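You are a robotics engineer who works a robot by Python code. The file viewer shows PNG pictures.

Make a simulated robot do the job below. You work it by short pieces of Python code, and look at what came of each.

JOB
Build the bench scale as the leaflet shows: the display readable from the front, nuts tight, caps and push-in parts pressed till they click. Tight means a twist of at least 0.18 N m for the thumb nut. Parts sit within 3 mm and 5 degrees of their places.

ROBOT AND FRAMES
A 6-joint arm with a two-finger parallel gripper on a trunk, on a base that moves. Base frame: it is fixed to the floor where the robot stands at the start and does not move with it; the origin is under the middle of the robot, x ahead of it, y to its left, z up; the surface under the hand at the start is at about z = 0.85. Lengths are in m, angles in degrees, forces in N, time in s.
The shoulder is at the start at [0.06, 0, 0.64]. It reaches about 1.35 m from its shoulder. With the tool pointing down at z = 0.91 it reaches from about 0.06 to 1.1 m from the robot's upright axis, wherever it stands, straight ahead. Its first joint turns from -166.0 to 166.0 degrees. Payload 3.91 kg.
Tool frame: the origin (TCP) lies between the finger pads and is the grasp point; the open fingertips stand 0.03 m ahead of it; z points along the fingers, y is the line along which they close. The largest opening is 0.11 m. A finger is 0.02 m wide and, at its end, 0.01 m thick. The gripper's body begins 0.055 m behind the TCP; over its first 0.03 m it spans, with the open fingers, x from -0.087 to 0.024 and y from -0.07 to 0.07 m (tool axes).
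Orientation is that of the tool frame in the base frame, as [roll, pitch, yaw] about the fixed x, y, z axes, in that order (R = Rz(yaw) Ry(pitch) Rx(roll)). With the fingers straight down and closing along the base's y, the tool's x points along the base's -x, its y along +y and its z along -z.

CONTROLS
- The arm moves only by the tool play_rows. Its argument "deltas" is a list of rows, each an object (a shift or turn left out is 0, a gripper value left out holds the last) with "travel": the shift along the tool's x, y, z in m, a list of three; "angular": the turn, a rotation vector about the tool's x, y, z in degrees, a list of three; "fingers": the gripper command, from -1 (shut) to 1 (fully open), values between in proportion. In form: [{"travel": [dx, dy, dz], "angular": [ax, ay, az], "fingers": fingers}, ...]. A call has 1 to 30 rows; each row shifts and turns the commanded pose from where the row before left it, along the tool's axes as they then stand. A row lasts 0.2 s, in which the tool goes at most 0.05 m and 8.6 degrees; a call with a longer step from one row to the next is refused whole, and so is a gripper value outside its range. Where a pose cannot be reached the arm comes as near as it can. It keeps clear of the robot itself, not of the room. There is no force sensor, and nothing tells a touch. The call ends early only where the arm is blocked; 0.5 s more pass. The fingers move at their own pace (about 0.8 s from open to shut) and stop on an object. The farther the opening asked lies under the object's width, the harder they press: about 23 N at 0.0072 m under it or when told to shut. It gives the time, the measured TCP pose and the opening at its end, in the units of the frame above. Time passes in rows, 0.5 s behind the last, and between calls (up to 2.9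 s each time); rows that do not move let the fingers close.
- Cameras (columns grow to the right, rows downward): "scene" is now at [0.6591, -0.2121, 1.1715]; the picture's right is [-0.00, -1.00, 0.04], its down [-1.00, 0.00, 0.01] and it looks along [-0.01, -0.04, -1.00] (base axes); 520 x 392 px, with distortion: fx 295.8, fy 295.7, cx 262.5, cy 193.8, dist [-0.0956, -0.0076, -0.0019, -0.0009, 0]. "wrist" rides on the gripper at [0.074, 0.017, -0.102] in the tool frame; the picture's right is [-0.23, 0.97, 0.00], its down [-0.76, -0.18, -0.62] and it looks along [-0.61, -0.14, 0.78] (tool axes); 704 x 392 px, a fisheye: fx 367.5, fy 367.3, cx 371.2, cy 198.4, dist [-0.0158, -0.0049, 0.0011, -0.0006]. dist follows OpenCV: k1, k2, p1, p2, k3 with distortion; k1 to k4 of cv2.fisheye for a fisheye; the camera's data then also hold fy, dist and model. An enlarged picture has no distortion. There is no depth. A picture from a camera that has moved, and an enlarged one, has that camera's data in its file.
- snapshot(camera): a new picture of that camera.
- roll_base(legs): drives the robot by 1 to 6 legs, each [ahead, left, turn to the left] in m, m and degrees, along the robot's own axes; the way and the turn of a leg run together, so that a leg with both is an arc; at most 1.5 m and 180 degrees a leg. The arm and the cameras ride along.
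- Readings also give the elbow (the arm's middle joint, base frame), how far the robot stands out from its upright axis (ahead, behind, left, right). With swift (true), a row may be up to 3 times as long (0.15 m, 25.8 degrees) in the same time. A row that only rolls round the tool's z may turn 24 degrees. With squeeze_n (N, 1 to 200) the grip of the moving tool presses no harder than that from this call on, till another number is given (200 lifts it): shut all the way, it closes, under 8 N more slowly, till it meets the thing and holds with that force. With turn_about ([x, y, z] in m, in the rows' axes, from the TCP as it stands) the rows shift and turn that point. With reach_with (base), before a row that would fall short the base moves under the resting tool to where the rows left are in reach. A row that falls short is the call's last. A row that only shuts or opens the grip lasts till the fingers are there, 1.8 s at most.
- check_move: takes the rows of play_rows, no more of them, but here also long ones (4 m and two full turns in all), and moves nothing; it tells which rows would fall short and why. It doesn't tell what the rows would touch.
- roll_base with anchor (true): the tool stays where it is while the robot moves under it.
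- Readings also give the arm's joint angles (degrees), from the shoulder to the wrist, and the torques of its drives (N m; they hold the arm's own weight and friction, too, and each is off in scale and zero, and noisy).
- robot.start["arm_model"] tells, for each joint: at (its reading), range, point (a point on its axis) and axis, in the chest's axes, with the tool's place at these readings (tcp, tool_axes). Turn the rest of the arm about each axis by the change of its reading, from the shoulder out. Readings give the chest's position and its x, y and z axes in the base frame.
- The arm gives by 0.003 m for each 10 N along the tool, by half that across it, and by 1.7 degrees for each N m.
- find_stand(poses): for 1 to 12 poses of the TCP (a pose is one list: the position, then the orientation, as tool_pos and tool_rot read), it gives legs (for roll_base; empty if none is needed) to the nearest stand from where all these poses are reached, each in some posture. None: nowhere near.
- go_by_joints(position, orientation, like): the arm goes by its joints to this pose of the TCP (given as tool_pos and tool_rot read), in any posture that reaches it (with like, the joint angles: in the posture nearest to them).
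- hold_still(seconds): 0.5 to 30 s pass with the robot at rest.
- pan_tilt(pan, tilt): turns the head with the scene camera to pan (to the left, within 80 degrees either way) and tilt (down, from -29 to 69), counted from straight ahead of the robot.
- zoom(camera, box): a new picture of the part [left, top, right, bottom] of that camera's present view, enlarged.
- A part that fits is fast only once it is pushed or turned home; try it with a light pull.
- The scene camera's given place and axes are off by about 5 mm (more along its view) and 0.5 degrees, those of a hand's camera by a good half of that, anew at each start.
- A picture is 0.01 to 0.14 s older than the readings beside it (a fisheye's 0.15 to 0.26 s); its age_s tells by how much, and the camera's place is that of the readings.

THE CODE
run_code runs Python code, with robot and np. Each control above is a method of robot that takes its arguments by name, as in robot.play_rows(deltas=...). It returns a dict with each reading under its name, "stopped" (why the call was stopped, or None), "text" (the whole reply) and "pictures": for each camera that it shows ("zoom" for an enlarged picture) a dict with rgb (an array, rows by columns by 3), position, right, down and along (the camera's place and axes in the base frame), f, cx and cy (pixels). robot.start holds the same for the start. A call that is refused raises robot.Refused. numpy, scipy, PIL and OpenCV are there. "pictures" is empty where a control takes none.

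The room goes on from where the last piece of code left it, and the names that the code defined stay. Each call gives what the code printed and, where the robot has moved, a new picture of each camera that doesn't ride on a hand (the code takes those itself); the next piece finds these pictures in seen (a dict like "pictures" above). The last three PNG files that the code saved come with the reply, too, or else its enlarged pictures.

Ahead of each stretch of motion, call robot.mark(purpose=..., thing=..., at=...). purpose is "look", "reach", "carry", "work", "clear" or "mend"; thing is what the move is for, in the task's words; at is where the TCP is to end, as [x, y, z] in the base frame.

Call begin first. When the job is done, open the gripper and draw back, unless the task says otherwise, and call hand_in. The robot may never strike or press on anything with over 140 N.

Request:
begin()

```text
The code runs in /workdir/runs/start0.
time: 0.0
tool_pos: [0.5505, -0.2075, 1.1356]
tool_rot: [180.0, -0.1, 180.0]
grip_width: 0.1098
joint angles: [23.1, -5.3, 0.0, 88.8, 0.0, 96.4, -23.0]
joint torques: [0.62, -17.12, -0.49, -20.26, 0.04, -0.12, -0.14]
elbow: [0.0521, 0.0021, 1.2355]
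robot x, y, heading: [-0.0023, 0.0012, -0.1]
stands out: [0.676, 0.305, 0.305, 0.305]
chest position: [0.0609, -0.0005, 0.6386]
chest axes: [[1.0, 0.0, -0.0024], [0.0, 1.0, 0.0006], [0.0024, -0.0006, 1.0]]
head pan, tilt: [-2.4, 0.8]
at 0 s; pictures: scene
```

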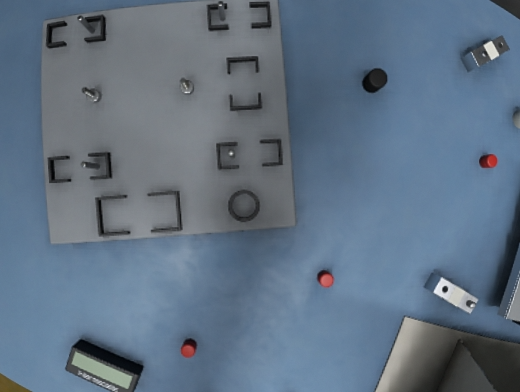

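```python
import json
for k,v in robot.start.items():
    if k!='pictures': print(k, v)
for k,v in robot.start['pictures'].items():
    print(k, {a:(b if a!='rgb' else b.shape) for a,b in v.items()})
from PIL import Image
r=robot.snapshot(camera='wrist')
print(r['text'])
p=r['pictures']['wrist']
print({a:(b if a!='rgb' else b.shape) for a,b in p.items()})
Image.fromarray(p['rgb']).resize((1408,784),Image.LANCZOS).save('w.png')
s=robot.start['pictures']['scene']
Image.fromarray(s['rgb']).resize((1560,1176),Image.LANCZOS).save('s.png')
```

```text
stopped None
text time: 0.0
tool_pos: [0.5505, -0.2075, 1.1356]
tool_rot: [180.0, -0.1, 180.0]
grip_width: 0.1098
joint angles: [23.1, -5.3, 0.0, 88.8, 0.0, 96.4, -23.0]
joint torques: [0.62, -17.12, -0.49, -20.26, 0.04, -0.12, -0.14]
elbow: [0.0521, 0.0021, 1.2355]
robot x, y, heading: [-0.0023, 0.0012, -0.1]
stands out: [0.676, 0.305, 0.305, 0.305]
chest position: [0.0609, -0.0005, 0.6386]
chest axes: [[1.0, 0.0, -0.0024], [0.0, 1.0, 0.0006], [0.0024, -0.0006, 1.0]]
head pan, tilt: [-2.4, 0.8]
time 0.0
tool_pos [0.5505, -0.2075, 1.1356]
tool_rot [180.0, -0.1, 180.0]
grip_width 0.1098
joint angles [23.1, -5.3, 0.0, 88.8, 0.0, 96.4, -23.0]
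joint torques [0.62, -17.12, -0.49, -20.26, 0.04, -0.12, -0.14]
elbow [0.0521, 0.0021, 1.2355]
robot x, y, heading [-0.0023, 0.0012, -0.1]
stands out [0.676, 0.305, 0.305, 0.305]
chest position [0.0609, -0.0005, 0.6386]
chest axes [[1.0, 0.0, -0.0024], [0.0, 1.0, 0.0006], [0.0024, -0.0006, 1.0]]
head pan, tilt [-2.4, 0.8]
arm_model {'at': [23.06, -5.31, 0.0, 88.81, 0.03, 96.42, -23.05], 'range': [[-164.0, 164.0], [-84.0, 118.0], [0.0, 0.0], [2.0, 147.0], [-164.0, 164.0], [-115.0, 115.0], [-172.0, 172.0]], 'point': [[-0.0012, 0.0003, -0.1493], [-0.0015, 0.0004, 0.0007], [-0.0171, 0.007, 0.1777], [-0.0111, 0.0042, 0.5952], [0.144, -0.0618, 0.6614], [0.484, -0.2066, 0.7044], [0.4843, -0.2067, 0.6344]], 'axis': [[0.0024, -0.0006, -1.0], [0.3917, 0.9201, 0.0004], [0.0, 0.0, 0.0], [0.3917, 0.9201, 0.0004], [0.9139, -0.3891, 0.1157], [0.3916, 0.9201, 0.0009], [0.0039, -0.0007, -1.0]], 'slides': [False, False, False, False, False, False, False], 'tcp': [0.4848, -0.2068, 0.4994], 'tool_axes': [[-1.0, 0.0002, -0.0039], [0.0002, 1.0, -0.0007], [0.0039, -0.0007, -1.0]]}
scene {'position': array([ 0.6591, -0.2121,  1.1715]), 'right': array([-2.000e-04, -9.992e-01,  4.080e-02]), 'down': array([-9.999e-01,  7.000e-04,  1.430e-02]), 'along': array([-0.0144, -0.0408, -0.9991]), 'f': 295.8, 'cx': 262.5, 'cy': 193.8, 'fy': 295.7, 'dist': array([-0.0956, -0.0076, -0.0019, -0.0009,  0.    ]), 'model': 'radial', 'age_s': 0.028, 'rgb': (392, 520, 3)}
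wrist {'position': array([ 0.4765, -0.192 ,  1.2375]), 'right': array([ 2.275e-01,  9.738e-01, -1.000e-04]), 'down': array([ 0.7617, -0.178 ,  0.6231]), 'along': array([ 0.6067, -0.1418, -0.7822]), 'f': 367.5, 'cx': 371.2, 'cy': 198.4, 'fy': 367.3, 'dist': array([-0.0158, -0.0049,  0.0011, -0.0006]), 'model': 'fisheye', 'age_s': 0.229, 'rgb': (392, 704, 3)}
taken
{'position': array([ 0.4765, -0.192 ,  1.2375]), 'right': array([ 2.275e-01,  9.738e-01, -1.000e-04]), 'down': array([ 0.7617, -0.178 ,  0.6231]), 'along': array([ 0.6067, -0.1418, -0.7822]), 'f': 367.5, 'cx': 371.2, 'cy': 198.4, 'fy': 367.3, 'dist': array([-0.0158, -0.0049,  0.0011, -0.0006]), 'model': 'fisheye', 'age_s': 0.229, 'rgb': (392, 704, 3)}
at 0 s; pictures: w.png, s.png
```

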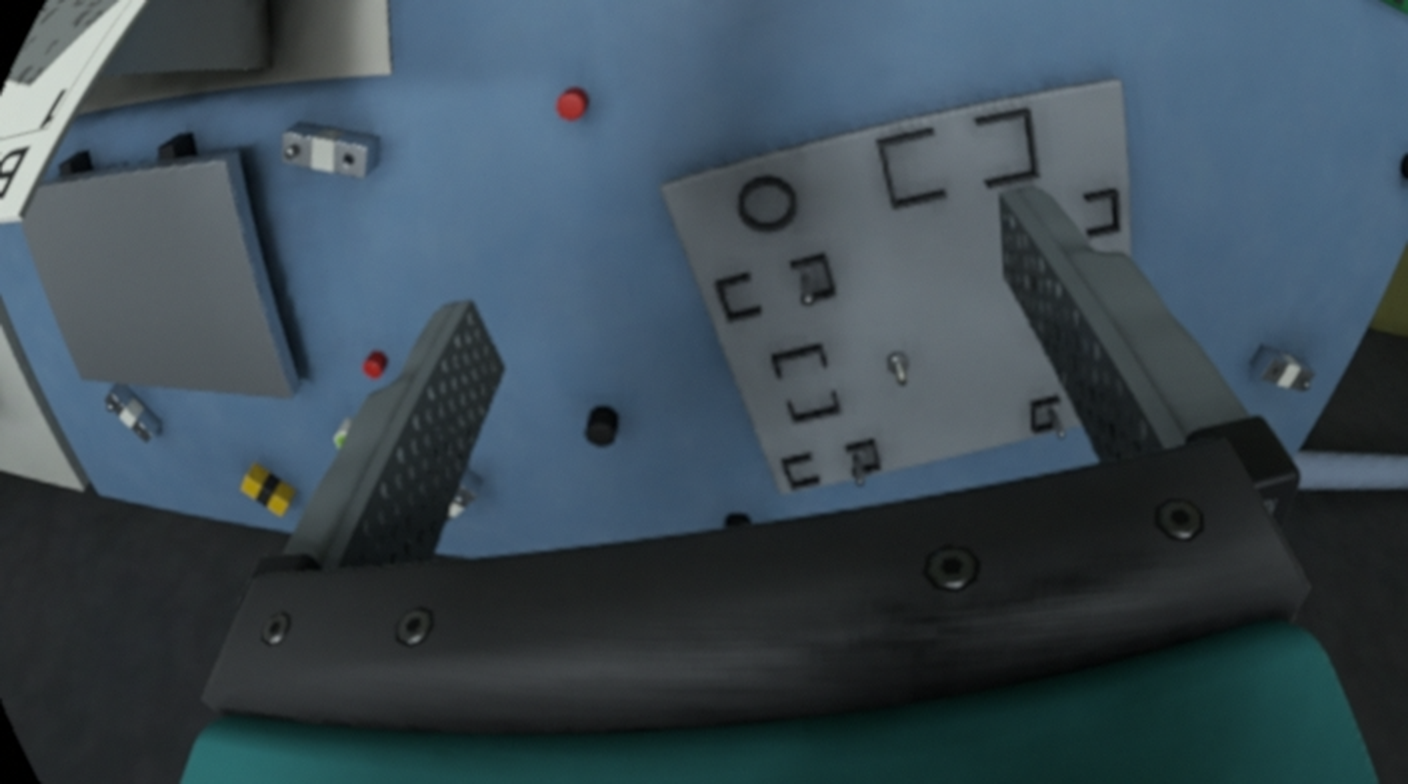

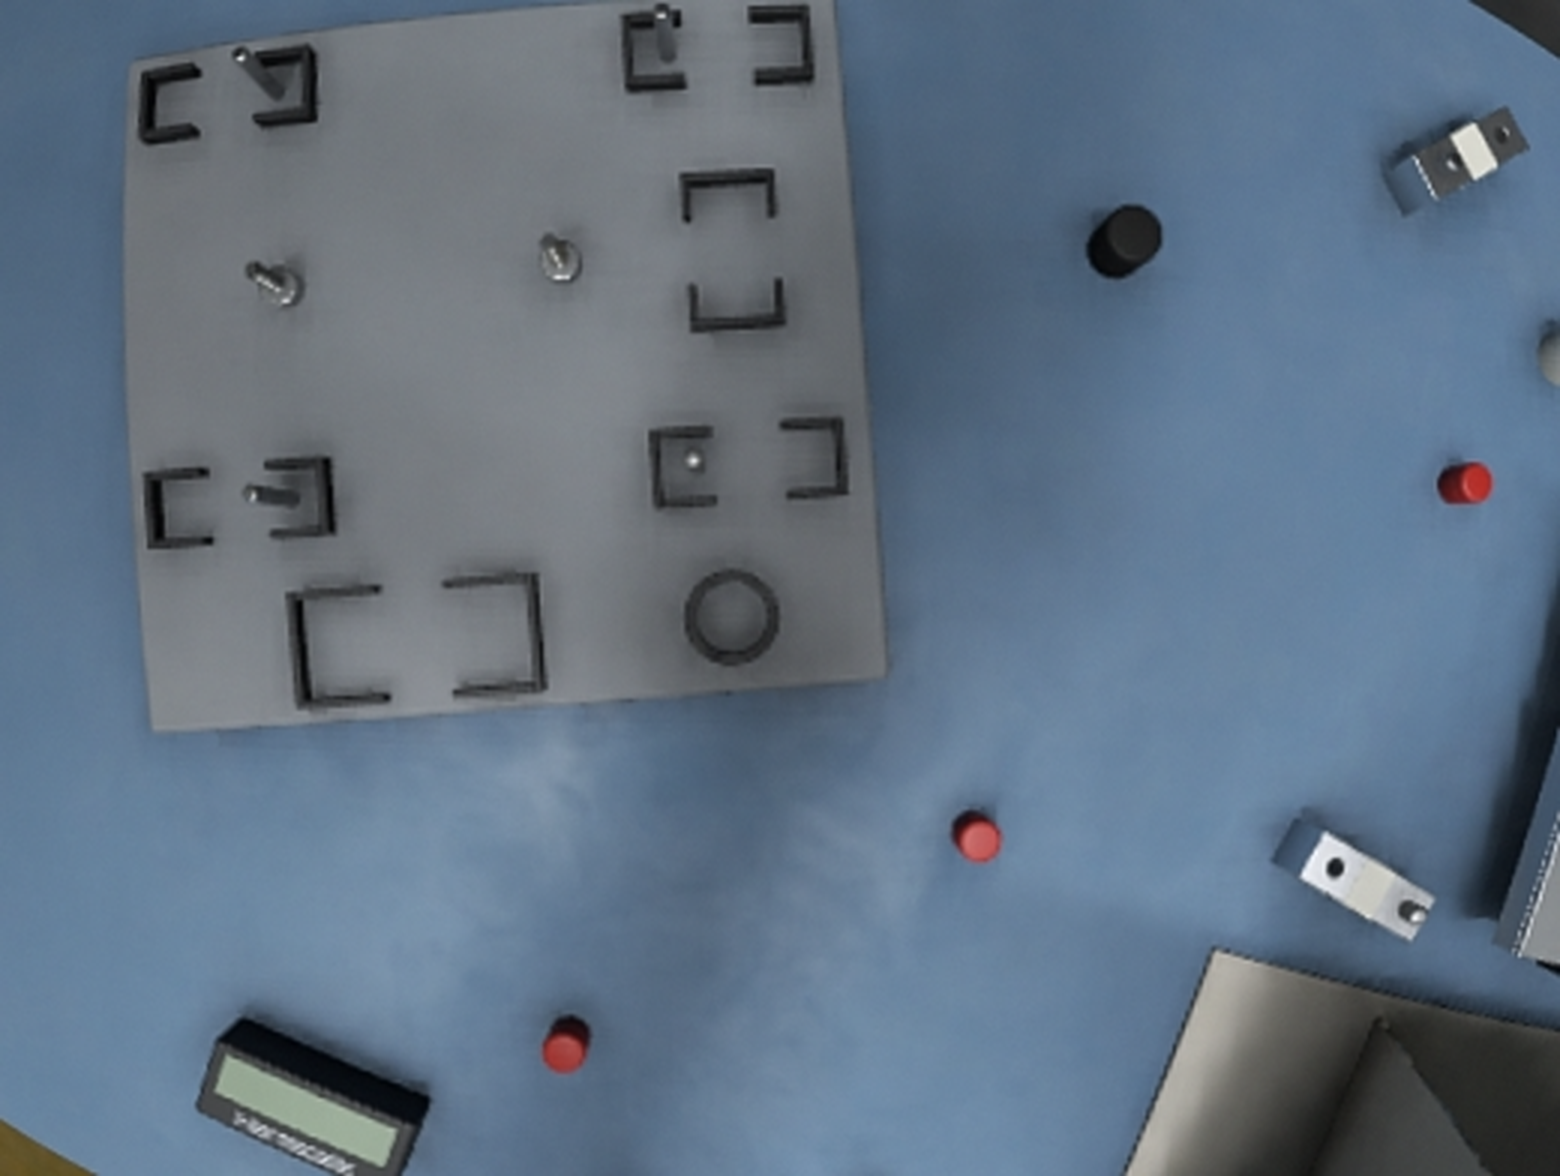

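```python
def save(p,name,scale=2):
    im=Image.fromarray(p['rgb'])
    if scale!=1: im=im.resize((int(im.width*scale),int(im.height*scale)),Image.LANCZOS)
    im.save(name)
def cam(p): return {a:(np.round(b,4).tolist() if isinstance(b,np.ndarray) else b) for a,b in p.items() if a!='rgb'}
S0=robot.start['pictures']['scene']; W0=p
robot.mark(purpose='look',thing='leaflet',at=[0.5505,-0.2075,1.1356])
r=robot.pan_tilt(pan=-45,tilt=15)
print(r['text'])
print(r['pictures'].keys())
S1=r['pictures']['scene']; print(cam(S1))
save(S1,'s.png',3)
```

```text
time: 1.5
tool_pos: [0.5507, -0.2072, 1.1355]
tool_rot: [179.9, -0.1, 180.0]
grip_width: 0.1098
joint angles: [23.0, -5.3, 0.0, 88.8, 0.0, 96.5, -23.0]
joint torques: [0.6, -17.31, -0.59, -20.11, -0.06, -0.13, 0.01]
elbow: [0.0521, 0.0021, 1.2355]
robot x, y, heading: [-0.0023, 0.0012, -0.1]
stands out: [0.669, 0.305, 0.305, 0.305]
chest position: [0.0609, -0.0005, 0.6386]
chest axes: [[1.0, 0.0, -0.0024], [0.0, 1.0, 0.0006], [0.0024, -0.0006, 1.0]]
head pan, tilt: [-44.9, 15.1]
dict_keys([])
Traceback (most recent call last):
  File "code2", line 12, in <module>
    S1=r['pictures']['scene']; print(cam(S1))
       ~~~~~~~~~~~~~^^^^^^^^^
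KeyError: 'scene'
at 2 s; pictures: scene
```

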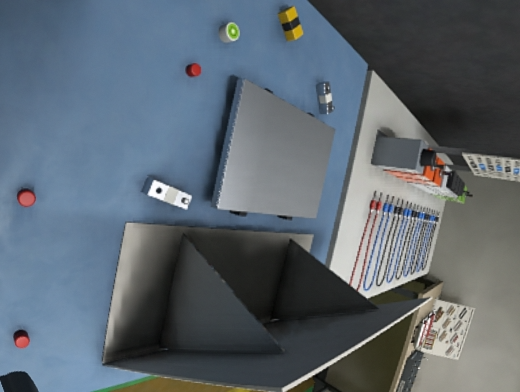

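```python
S1=seen['scene']; print(cam(S1))
save(S1,'s.png',3)
print([a for a in dir(robot) if not a.startswith('_')])
```

```text
{'position': [0.6354, -0.2764, 1.1964], 'right': [0.0012, -0.7088, 0.7054], 'down': [-0.9653, 0.1834, 0.1859], 'along': [-0.2612, -0.6812, -0.6839], 'f': 295.8, 'cx': 262.5, 'cy': 193.8, 'fy': 295.7, 'dist': [-0.0956, -0.0076, -0.0019, -0.0009, 0.0], 'model': 'radial', 'age_s': 0.032}
['Refused', 'start']
at 2 s; pictures: s.png
```

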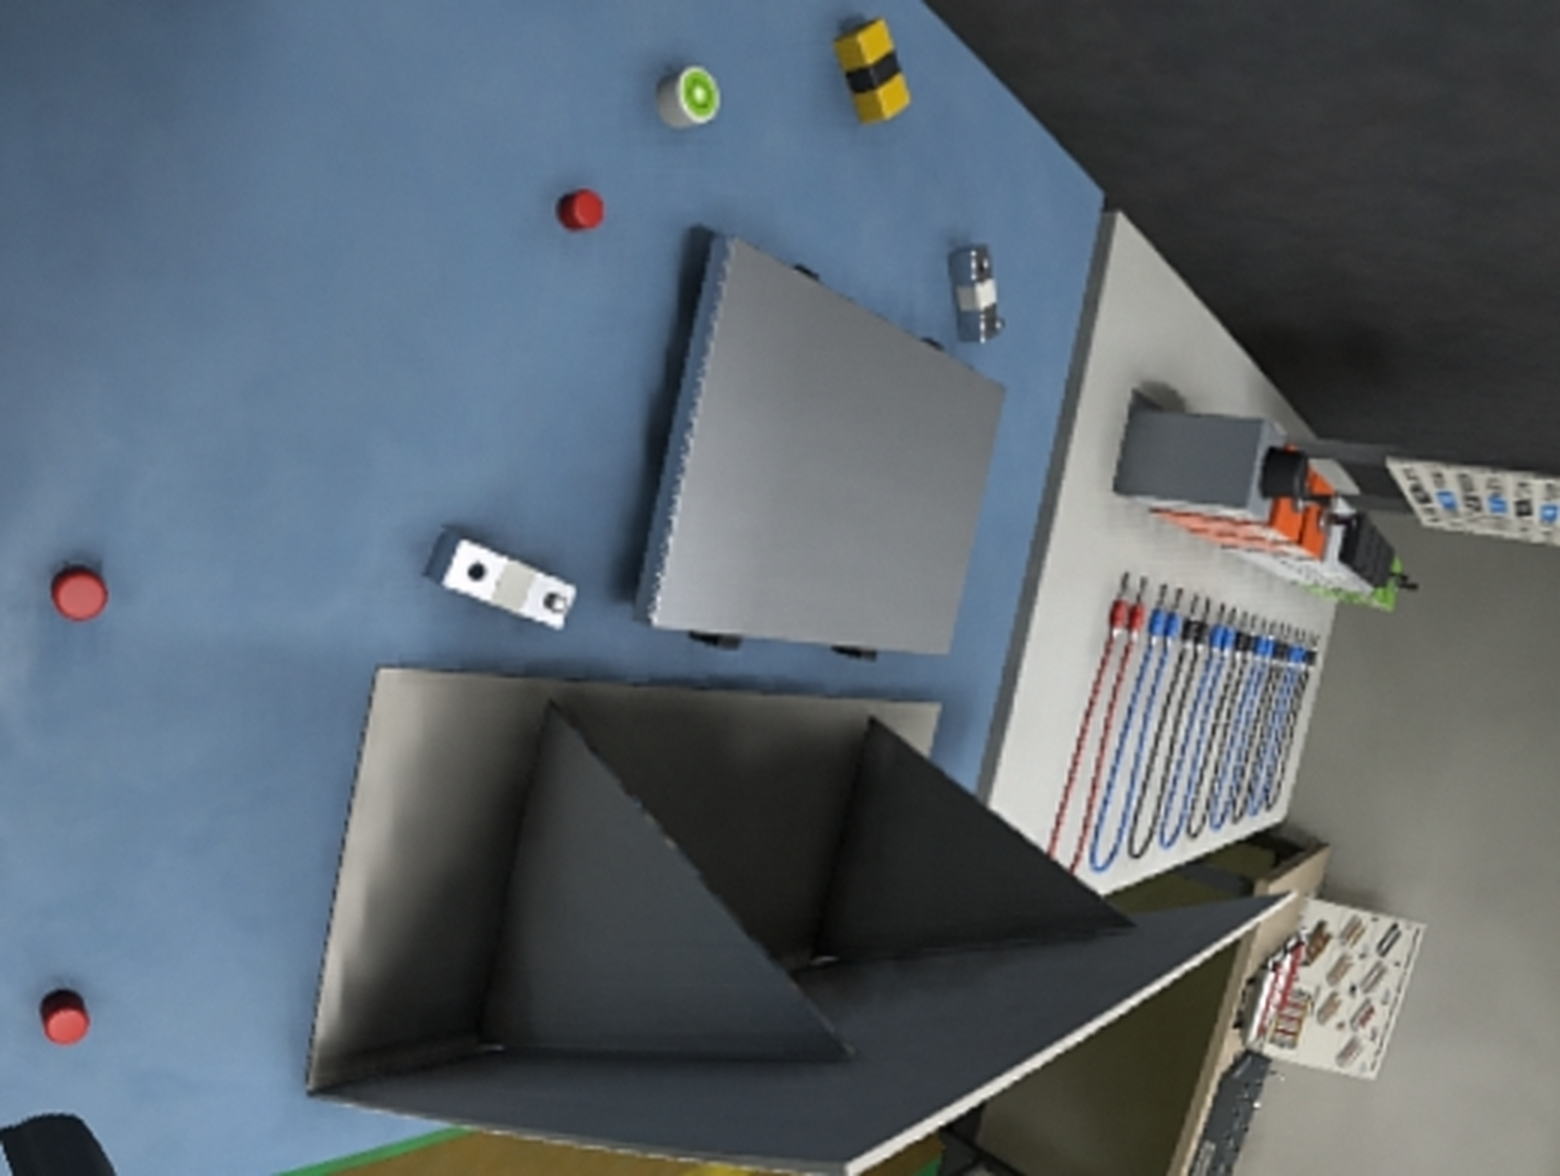

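```python
robot.mark(purpose='look',thing='parts on the bench',at=[0.5505,-0.2075,1.1356])
r=robot.pan_tilt(pan=38,tilt=0)
print(r['text'])
S2=robot.snapshot(camera='scene')['pictures']['scene']; print(cam(S2))
save(S2,'s.png',3)
```

```text
time: 3.5
tool_pos: [0.5507, -0.2072, 1.1355]
tool_rot: [179.9, -0.1, 180.0]
grip_width: 0.1098
joint angles: [23.0, -5.3, 0.0, 88.8, 0.0, 96.5, -23.0]
joint torques: [0.78, -17.34, 0.1, -20.01, 0.03, -0.19, -0.07]
elbow: [0.0521, 0.0021, 1.2355]
robot x, y, heading: [-0.0023, 0.0012, -0.1]
stands out: [0.677, 0.305, 0.305, 0.305]
chest position: [0.0609, -0.0005, 0.6386]
chest axes: [[1.0, 0.0, -0.0024], [0.0, 1.0, 0.0006], [0.0024, -0.0006, 1.0]]
head pan, tilt: [38.0, 0.1]
{'position': [0.6605, -0.1503, 1.1914], 'right': [-0.0013, -0.7868, -0.6173], 'down': [-1.0, -0.0004, 0.0027], 'along': [-0.0024, 0.6173, -0.7868], 'f': 295.8, 'cx': 262.5, 'cy': 193.8, 'fy': 295.7, 'dist': [-0.0956, -0.0076, -0.0019, -0.0009, 0.0], 'model': 'radial', 'age_s': 0.04}
at 3 s; pictures: scene, s.png
```

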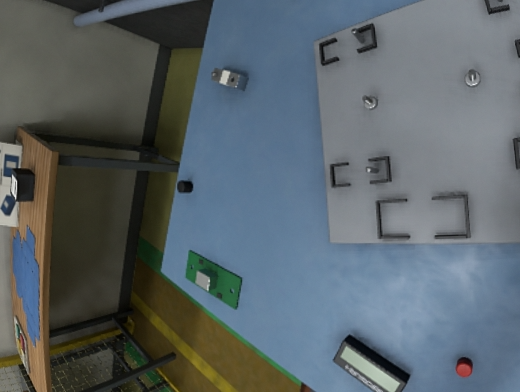

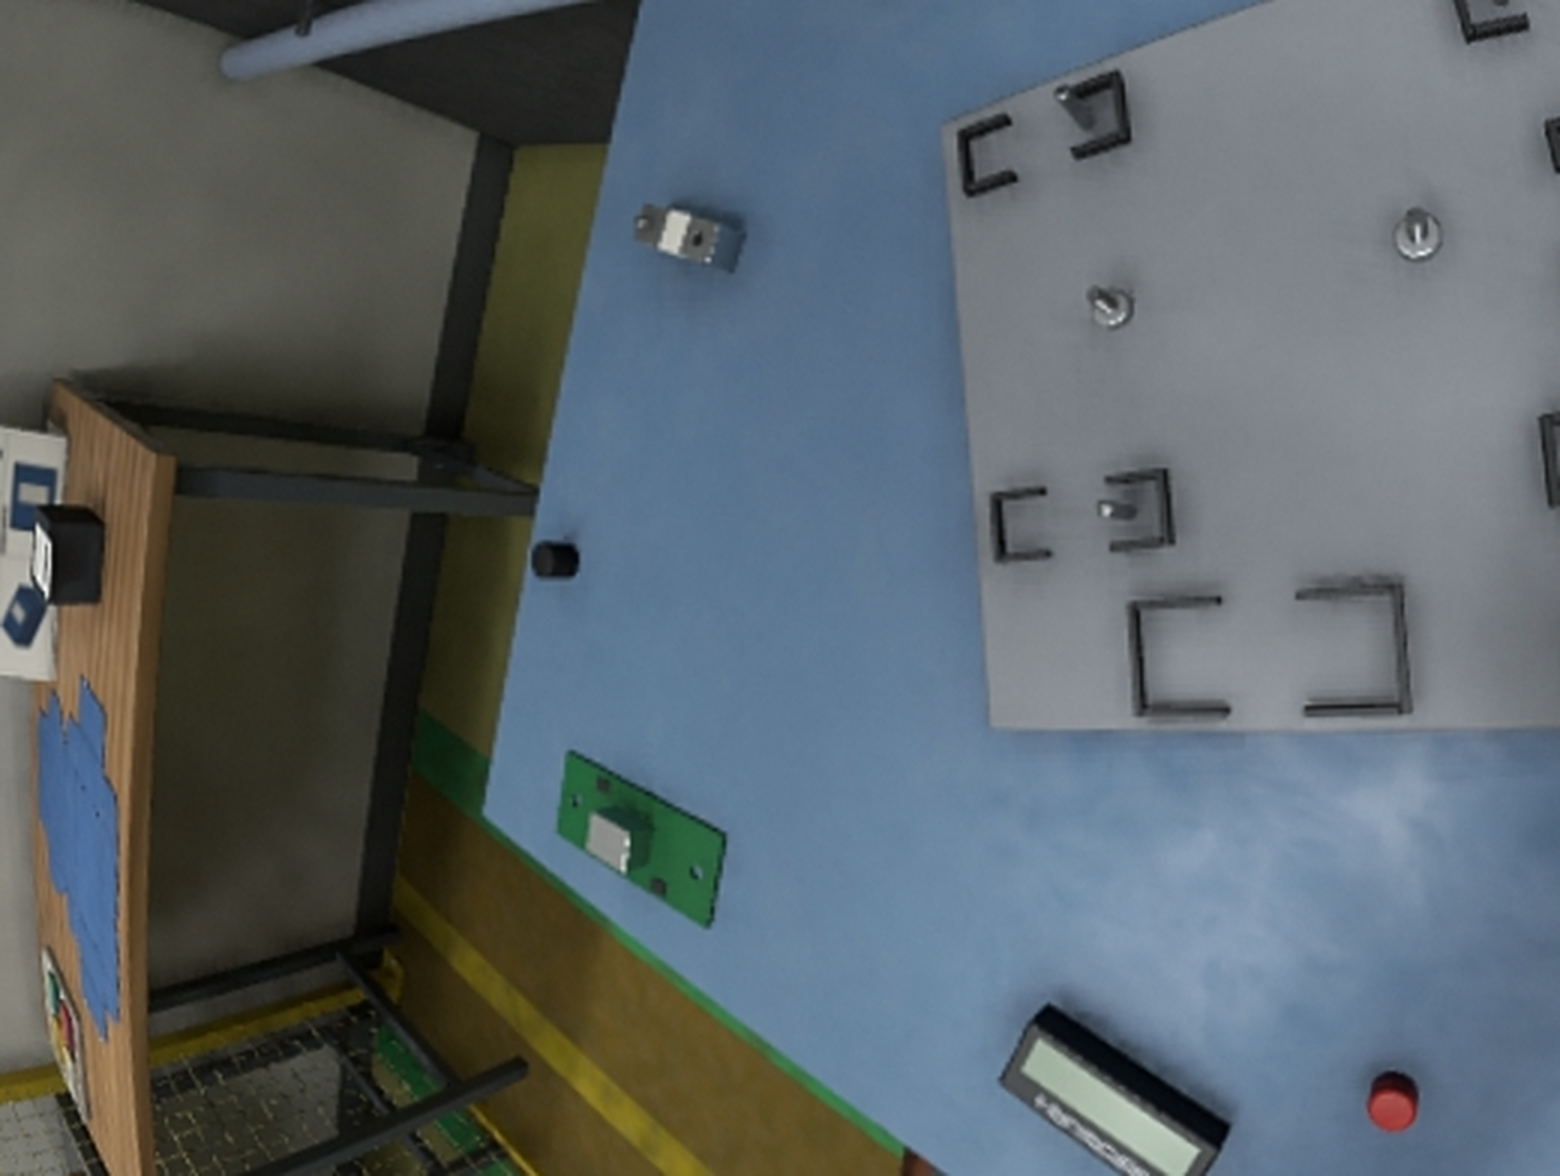

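```python
import cv2
from scipy.spatial.transform import Rotation as Rot
def Kof(p): return np.array([[p['f'],0,p['cx']],[0,p.get('fy',p['f']),p['cy']],[0,0,1.]])
def Rc(p):
    M=np.stack([p['right'],p['down'],p['along']],1).astype(float)
    u,_,vt=np.linalg.svd(M); return u@vt
def ray(p,uv):
    uv=np.array(uv,float).reshape(-1,1,2); K=Kof(p)
    d=p.get('dist')
    if d is None: n=(uv[:,0]-[p['cx'],p['cy']])/[K[0,0],K[1,1]]
    elif p.get('model')=='fisheye': n=cv2.fisheye.undistortPoints(uv,K,np.array(d,float)).reshape(-1,2)
    else: n=cv2.undistortPointsIter(uv,K,np.array(d,float),None,None,(3,50,1e-9)).reshape(-1,2)
    v=np.c_[n,np.ones(len(n))]@Rc(p).T
    return v/np.linalg.norm(v,axis=1,keepdims=True)
def hit(p,uv,z):
    v=ray(p,uv); o=np.array(p['position']); t=(z-o[2])/v[:,2]
    return np.squeeze(o+v*t[:,None])
def proj(p,X):
    X=np.array(X,float).reshape(-1,3); c=(X-p['position'])@Rc(p); K=Kof(p); d=p.get('dist')
    if d is None: return np.squeeze(c[:,:2]/c[:,2:]*[K[0,0],K[1,1]]+[K[0,2],K[1,2]])
    if p.get('model')=='fisheye':
        r=np.hypot(c[:,0],c[:,1]); th=np.arctan2(r,c[:,2]); td=th*(1+d[0]*th**2+d[1]*th**4+d[2]*th**6+d[3]*th**8)
        return np.squeeze(c[:,:2]*(td/np.maximum(r,1e-12))[:,None]*[K[0,0],K[1,1]]+[K[0,2],K[1,2]])
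    return np.squeeze(cv2.projectPoints(c,np.zeros(3),np.zeros(3),K,np.array(d,float))[0])
def tri(obs):
    A=np.zeros((3,3));b=np.zeros(3)
    for p,uv in obs:
        v=ray(p,uv)[0];M=np.eye(3)-np.outer(v,v);A+=M;b+=M@p['position']
    X=np.linalg.solve(A,b)
    return X,[np.round(proj(p,X)-uv,1) for p,uv in obs]
np.set_printoptions(precision=4,suppress=True,linewidth=160)
r=robot.pan_tilt(pan=-5,tilt=-28)
print(r['text'])
S3=robot.snapshot(camera='scene')['pictures']['scene']; print(cam(S3))
save(S3,'s.png',3)
```

```text
time: 5.0
tool_pos: [0.5507, -0.2072, 1.1355]
tool_rot: [179.9, -0.1, 180.0]
grip_width: 0.1098
joint angles: [23.0, -5.3, 0.0, 88.8, 0.0, 96.5, -23.0]
joint torques: [0.27, -17.66, 0.46, -20.15, -0.1, -0.16, -0.07]
elbow: [0.0521, 0.0021, 1.2355]
robot x, y, heading: [-0.0023, 0.0012, -0.1]
stands out: [0.713, 0.305, 0.305, 0.305]
chest position: [0.0609, -0.0005, 0.6386]
chest axes: [[1.0, 0.0, -0.0024], [0.0, 1.0, 0.0006], [0.0024, -0.0006, 1.0]]
head pan, tilt: [-5.0, -28.1]
{'position': [0.7017, -0.2142, 1.1944], 'right': [-0.0001, -0.9963, 0.0857], 'down': [-0.8833, -0.0401, -0.4671], 'along': [0.4688, -0.0758, -0.88], 'f': 295.8, 'cx': 262.5, 'cy': 193.8, 'fy': 295.7, 'dist': [-0.0956, -0.0076, -0.0019, -0.0009, 0.0], 'model': 'radial', 'age_s': 0.043}
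at 5 s; pictures: scene, s.png
```

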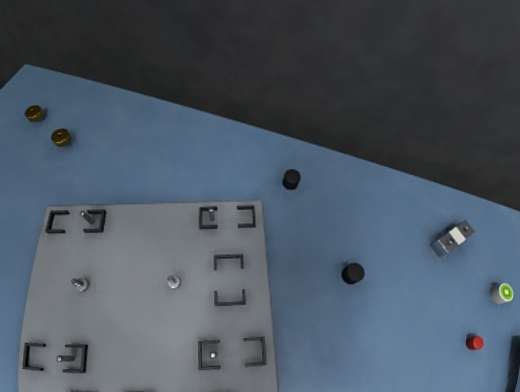

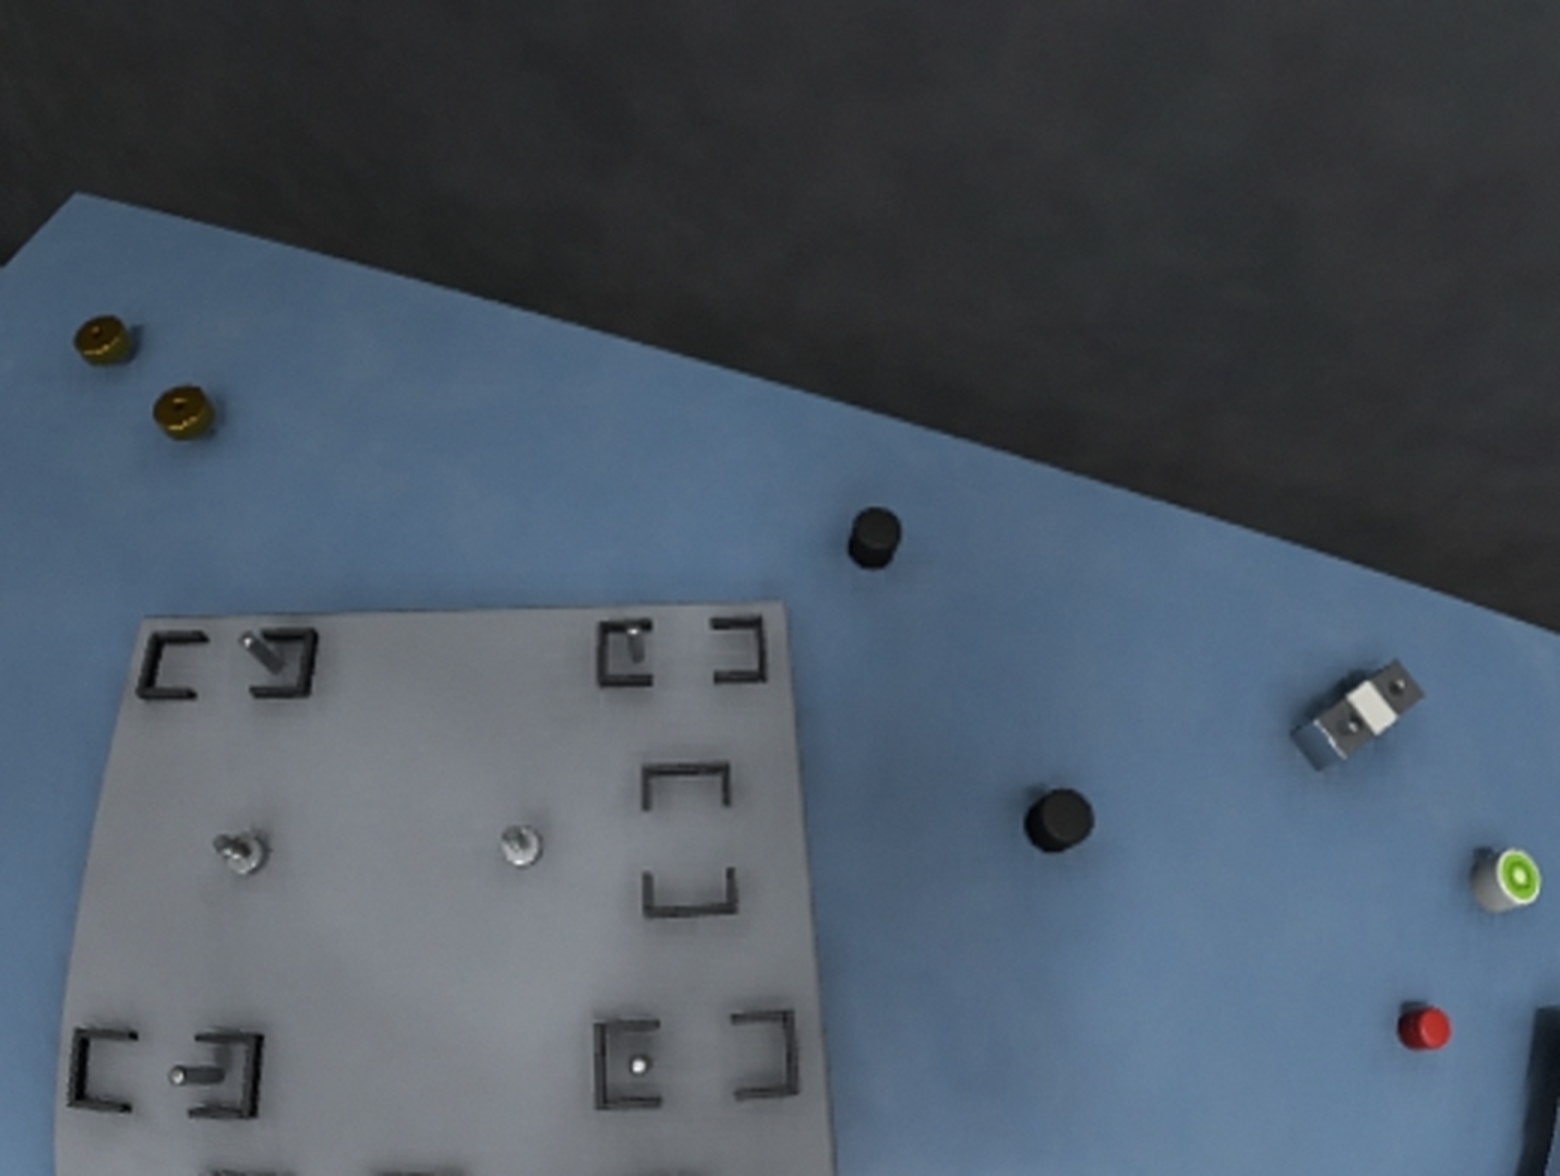

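```python
r=robot.pan_tilt(pan=-5,tilt=35)
print(r['text'])
S4=robot.snapshot(camera='scene')['pictures']['scene']; print(cam(S4))
save(S4,'s.png',3)
z=robot.zoom(camera='wrist',box=[0,0,150,150])['pictures']['zoom']
print(cam(z), z['rgb'].shape)
save(z,'z.png',1)
```

```text
time: 6.6
tool_pos: [0.5507, -0.2072, 1.1354]
tool_rot: [179.9, -0.1, 180.0]
grip_width: 0.1098
joint angles: [23.0, -5.3, 0.0, 88.8, 0.0, 96.5, -23.0]
joint torques: [0.35, -16.82, -0.15, -19.94, -0.07, -0.03, 0.03]
elbow: [0.0521, 0.0021, 1.2355]
robot x, y, heading: [-0.0023, 0.0012, -0.1]
stands out: [0.661, 0.305, 0.305, 0.305]
chest position: [0.0609, -0.0005, 0.6386]
chest axes: [[1.0, 0.0, -0.0024], [0.0, 1.0, 0.0006], [0.0024, -0.0006, 1.0]]
head pan, tilt: [-5.0, 29.8]
cut short: leg 1
{'position': [0.6107, -0.2161, 1.1718], 'right': [0.0, -0.9963, 0.0859], 'down': [-0.8668, 0.0429, 0.4969], 'along': [-0.4987, -0.0744, -0.8636], 'f': 295.8, 'cx': 262.5, 'cy': 193.8, 'fy': 295.7, 'dist': [-0.0956, -0.0076, -0.0019, -0.0009, 0.0], 'model': 'radial', 'age_s': 0.017}
{'position': [0.4767, -0.1918, 1.2374], 'right': [0.2275, 0.9738, 0.0003], 'down': [0.7623, -0.1784, 0.6222], 'along': [0.6059, -0.1413, -0.7829], 'f': 353.5, 'cx': 757.8, 'cy': 757.8, 'age_s': 0.219} (704, 704, 3)
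at 7 s; pictures: scene, s.png, z.png
```

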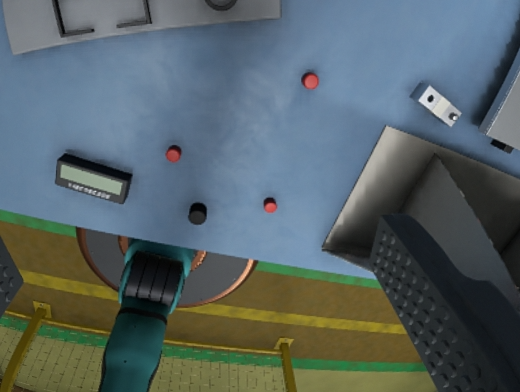

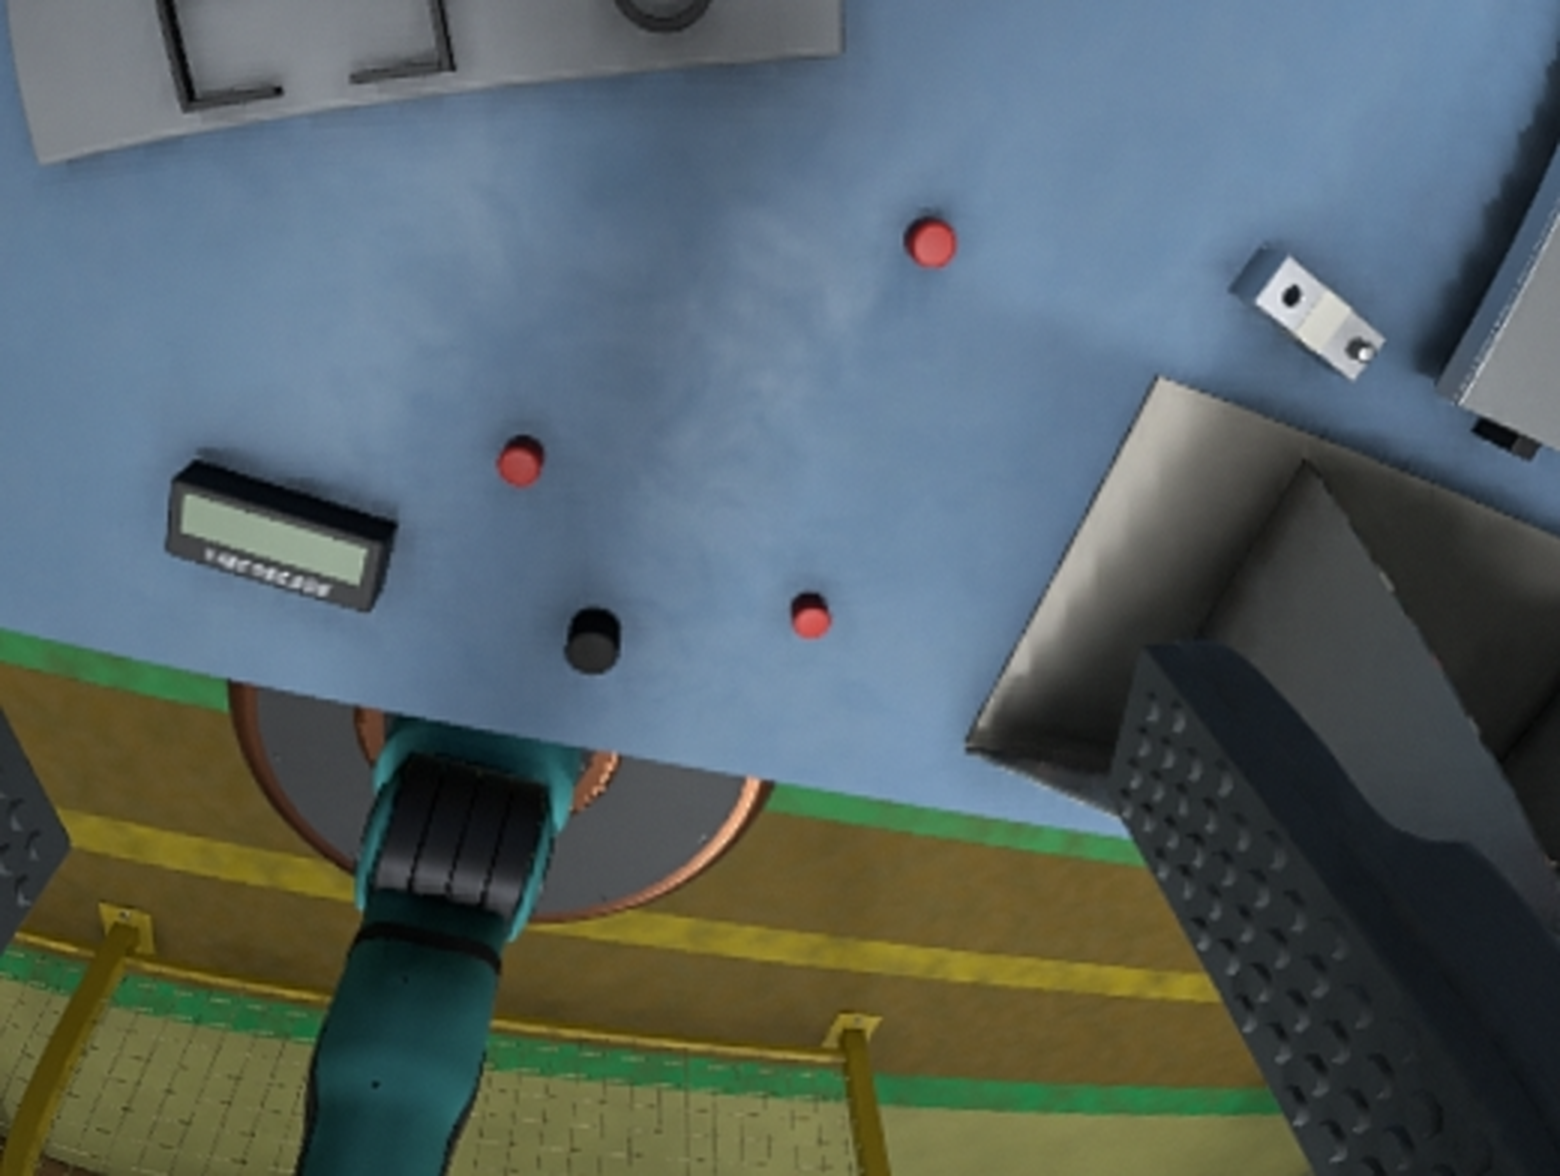

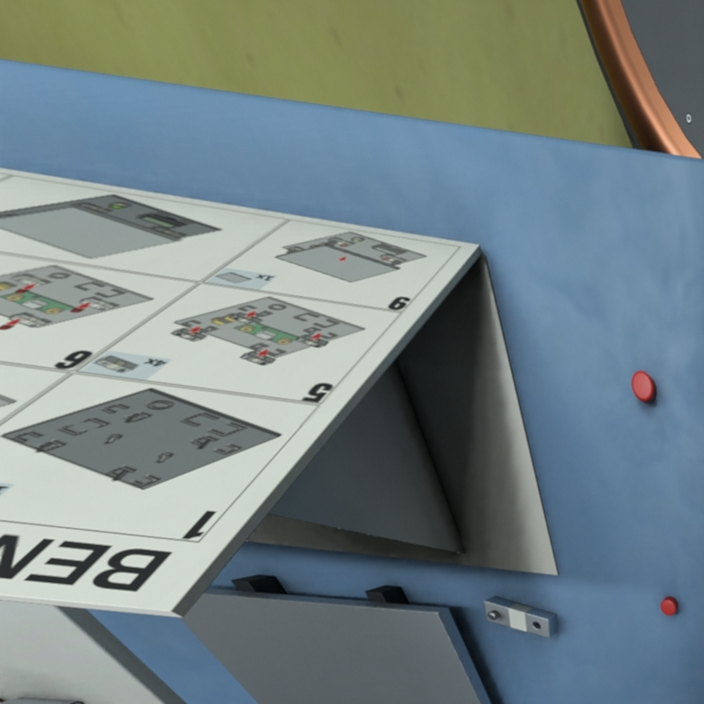

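```python
Z0=z
def P3(*a): return np.array(a)/3-1/3
def P2(*a): return np.array(a)/2-1/4
print('stand corner A',tri([(S0,P3(1215,950)),(S1,P3(378,668)),(S4,P3(1160,378)),(W0,P2(391,72)),(Z0,np.array([556,573]))]))
print('stand corner B',tri([(S1,P3(308,1090)),(S4,P3(968,748)),(Z0,np.array([483,255]))]))
print('stand corner C',hit(S1,P3(940,702),0.85))
print('leaflet top-left',tri([(S1,P3(845,1165)),(Z0,np.array([180,612]))]))
print('plate corners',tri([(S0,P3(886,676)),(S4,P3(843,52)),(W0,P2(663,185))]),tri([(S0,P3(153,730)),(S2,P3(991,727)),(S4,P3(41,163)),(W0,P2(1121,80))]))
print(tri([(S0,P3(131,62)),(S2,P3(942,124)),(S3,P3(143,617))]), tri([(S3,P3(783,602)),(W0,P2(781,493))]))
for n,p_,uv in [('table FL',S3,(78,193)),('table NL',S2,(484,815)),('table FR',S1,(1104,195)),('near',S4,(0,630)),('near',S4,(1130,835))]:
    print(n,hit(p_,P3(*uv),0.85))
```

```text
stand corner A (array([ 0.5058, -0.3996,  0.8416]), [array([2.1, 0.4]), array([5.7, 0.7]), array([3.1, 1.4]), array([ 5. , -1.1]), array([ 7.8, -0.4])])
stand corner B (array([ 0.3276, -0.3342,  0.8502]), [array([3.5, 1.1]), array([ 1.9, -0. ]), array([12.6,  3.1])])
stand corner C [ 0.3829 -0.7777  0.85  ]
leaflet top-left (array([ 0.4677, -0.3871,  1.1093]), [array([7.4, 2. ]), array([22.6, -3.5])])
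plate corners (array([ 0.6199, -0.2651,  0.8468]), [array([ 3.3, -0.1]), array([3.1, 1.6]), array([ 6. , -0.7])]) (array([0.6005, 0.0038, 0.8585]), [array([2.9, 0. ]), array([1.7, 0.2]), array([1.8, 1.2]), array([5.4, 2. ])])
(array([0.8493, 0.0211, 0.8664]), [array([-0.7, -1. ]), array([0.9, 1.7]), array([-0. , -0.9])]) (array([ 0.8735, -0.2482,  0.8516]), [array([5.2, 1. ]), array([ 4.6, -0.2])])
table FL [1.1267 0.1792 0.85  ]
table NL [0.4991 0.3839 0.85  ]
table FR [ 0.7541 -0.9744  0.85  ]
near [0.4171 0.1029 0.85  ]
near [ 0.2569 -0.4303  0.85  ]
at 7 s; pictures: none, as the robot has not moved
```

```python
import pickle
from scipy.spatial.transform import Slerp
state={}
def upd(r):
    if 'tool_pos' in r and r['tool_pos'] is not None:
        state['p']=np.array(r['tool_pos'],float); state['R']=Rot.from_euler('xyz',r['tool_rot'],degrees=True).as_matrix()
        state['w']=r['grip_width']; state['q']=r.get('joint angles'); state['tq']=r.get('joint torques'); state['t']=r.get('time'); state['head']=r.get('head pan, tilt')
    return r
upd(r)
PICS={}
def tag(p,camname,name):
    p=dict(p); p['cam']=camname; p['tp']=state['p'].copy(); p['tR']=state['R'].copy(); p['head']=state['head']; p['name']=name; p['w']=state['w']; p['t']=state['t']
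    PICS[name]=p; return p
def snap(c,name): return tag(robot.snapshot(camera=c)['pictures'][c],c,name)
def zoom(c,box,name): return tag(robot.zoom(camera=c,box=[int(round(b)) for b in box])['pictures']['zoom'],c,name)
for n_,p_,h_ in [('S0',S0,[-2.4,.8]),('S1',S1,[-44.9,15.1]),('S2',S2,[38,.1]),('S3',S3,[-5,-28.1]),('S4',S4,[-5,29.8])]:
    tag(p_,'scene',n_)['head']=h_
tag(W0,'wrist','W0')
def Rdown(yaw): return Rot.from_euler('xyz',[180,0,180+yaw],degrees=True).as_matrix()
def mkrows(wps,p0=None,R0=None,step=0.045,astep=8.0,ease=True):
    # wps: list of (pos,R,fingers or None[,step])
    p=state['p'].copy() if p0 is None else np.array(p0,float); R=state['R'].copy() if R0 is None else R0
    rows=[]
    for w in wps:
        P,Rw,f=w[:3]; st=w[3] if len(w)>3 else step
        P=np.array(P,float); Rw=R if Rw is None else Rw
        rv=Rot.from_matrix(R.T@Rw).as_rotvec()
        n=max(1,int(np.ceil(max(np.linalg.norm(P-p)/st,np.degrees(np.linalg.norm(rv))/astep)-1e-9)))
        d=(P-p)/n
        for i in range(n):
            row={'travel':(R.T@d).tolist(),'angular':np.degrees(rv/n).tolist()}
            if f is not None: row['fingers']=float(f)
            rows.append(row); R=R@Rot.from_rotvec(rv/n).as_matrix()
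        p=P;R=Rw
    return rows,p,R
a=zoom('wrist',[320,30,460,170],'w0a'); b=zoom('wrist',[360,130,500,270],'w0b'); c=zoom('wrist',[440,20,580,160],'w0c')
save(a,'a.png',1);save(b,'b.png',1);save(c,'c.png',1)
Pl=np.array([0.26,-0.36,1.27]); Rl=Rdown(-28)
rows,_,_=mkrows([(Pl,Rl,None)])
print(robot.check_move(deltas=rows)['text'])
Tw=(state['R'].T@(W0['position']-state['p']), state['R'].T@Rc(W0))
def wcam(P,R):
    q=dict(W0); M=R@Tw[1]; q['position']=P+R@Tw[0]; q['right'],q['down'],q['along']=M.T; return q
print(proj(wcam(Pl,Rl),[[0.3276,-0.334,.85],[0.2,-0.72,.85],[0.468,-0.387,1.11],[0.34,-0.77,1.11]]))
```

```text
every row is in reach
[[418.4589  28.2708]
 [193.3555 130.6733]
 [487.6645 229.6703]
 [191.6394 306.7134]]
at 7 s; pictures: scene, a.png, b.png, c.png
```

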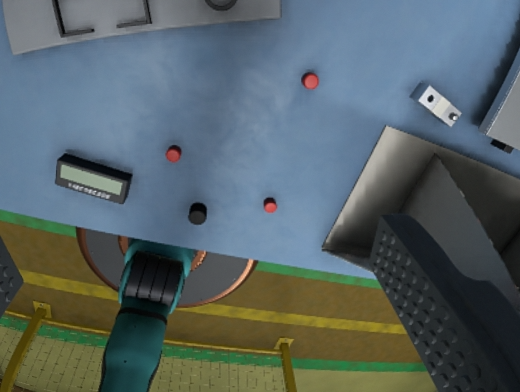

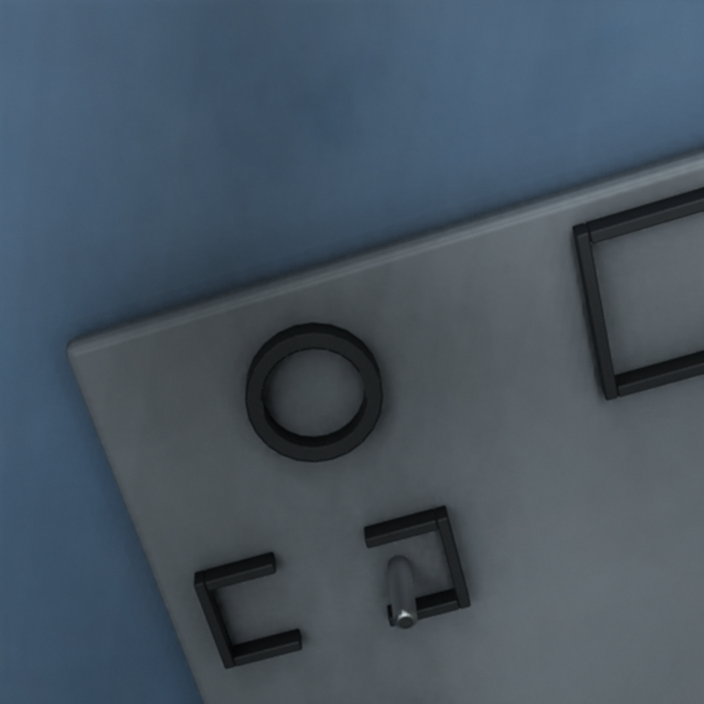

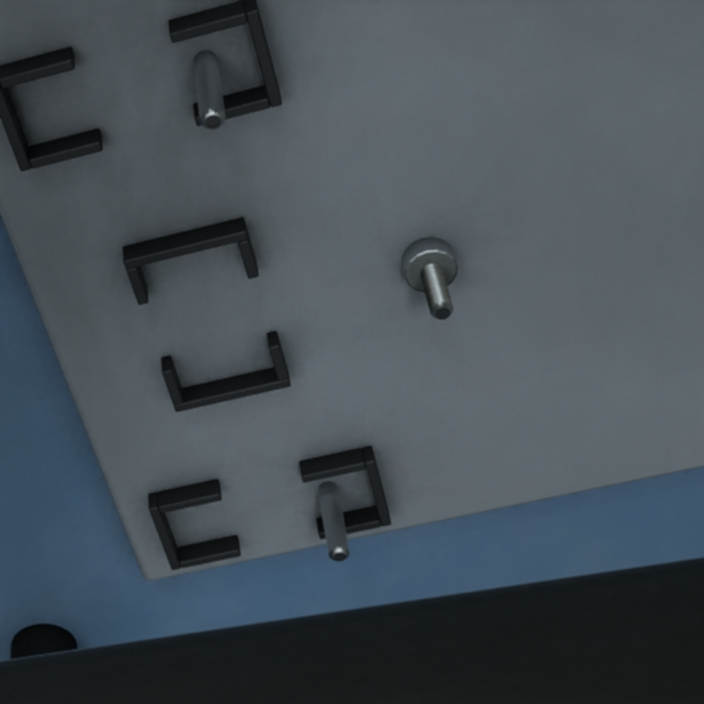

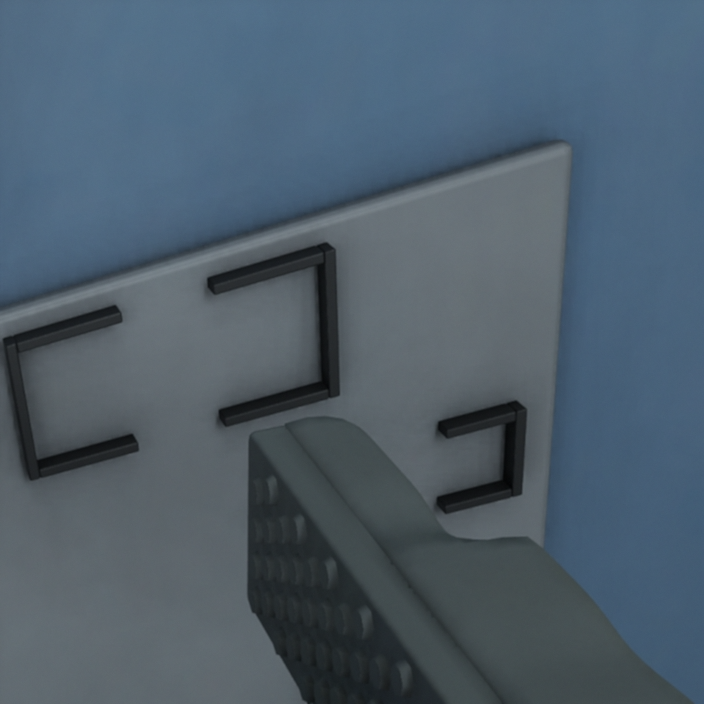

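```python
for i,bx in enumerate([[20,40,160,180],[100,20,240,160],[20,140,160,280],[230,20,370,160],[250,150,390,290],[564,100,704,240],[470,130,610,270]]):
    zoom('wrist',bx,'w0_%d'%i)
for i,bx in enumerate([[40,120,160,240],[150,130,290,240],[380,60,520,170],[260,40,360,120]]):
    zoom('scene',bx,'s4_%d'%i)
LC=[[0.3276,-0.334,.85],[0.2,-0.72,.85],[0.468,-0.387,1.11],[0.34,-0.77,1.11]]
for P,yaw,pit in [((0.17,-0.40,1.25),-25,0),((0.2,-0.36,1.3),-30,10),((0.18,-0.38,1.32),-25,10),((0.15,-0.40,1.30),-20,12),((0.2,-0.42,1.33),-20,8)]:
    R=Rdown(yaw)@Rot.from_euler('y',-pit,degrees=True).as_matrix()
    print(P,yaw,pit,R[:,2],proj(wcam(np.array(P),R),LC).round().tolist())
save(PICS['s4_0'],'a.png',2);save(PICS['s4_2'],'b.png',2);save(PICS['w0_0'],'c.png',1)
```

```text
(0.17, -0.4, 1.25) -25 0 [ 0.  0. -1.] [[476.0, 67.0], [233.0, 149.0], [544.0, 273.0], [239.0, 335.0]]
(0.2, -0.36, 1.3) -30 10 [ 0.1504 -0.0868 -0.9848] [[432.0, 1.0], [216.0, 104.0], [504.0, 191.0], [236.0, 271.0]]
(0.18, -0.38, 1.32) -25 10 [ 0.1574 -0.0734 -0.9848] [[443.0, 5.0], [221.0, 88.0], [502.0, 188.0], [232.0, 255.0]]
(0.15, -0.4, 1.3) -20 12 [ 0.1954 -0.0711 -0.9781] [[457.0, 15.0], [221.0, 80.0], [507.0, 205.0], [229.0, 256.0]]
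(0.2, -0.42, 1.33) -20 8 [ 0.1308 -0.0476 -0.9903] [[454.0, -2.0], [220.0, 64.0], [508.0, 178.0], [218.0, 235.0]]
at 7 s; pictures: a.png, b.png, c.png
```

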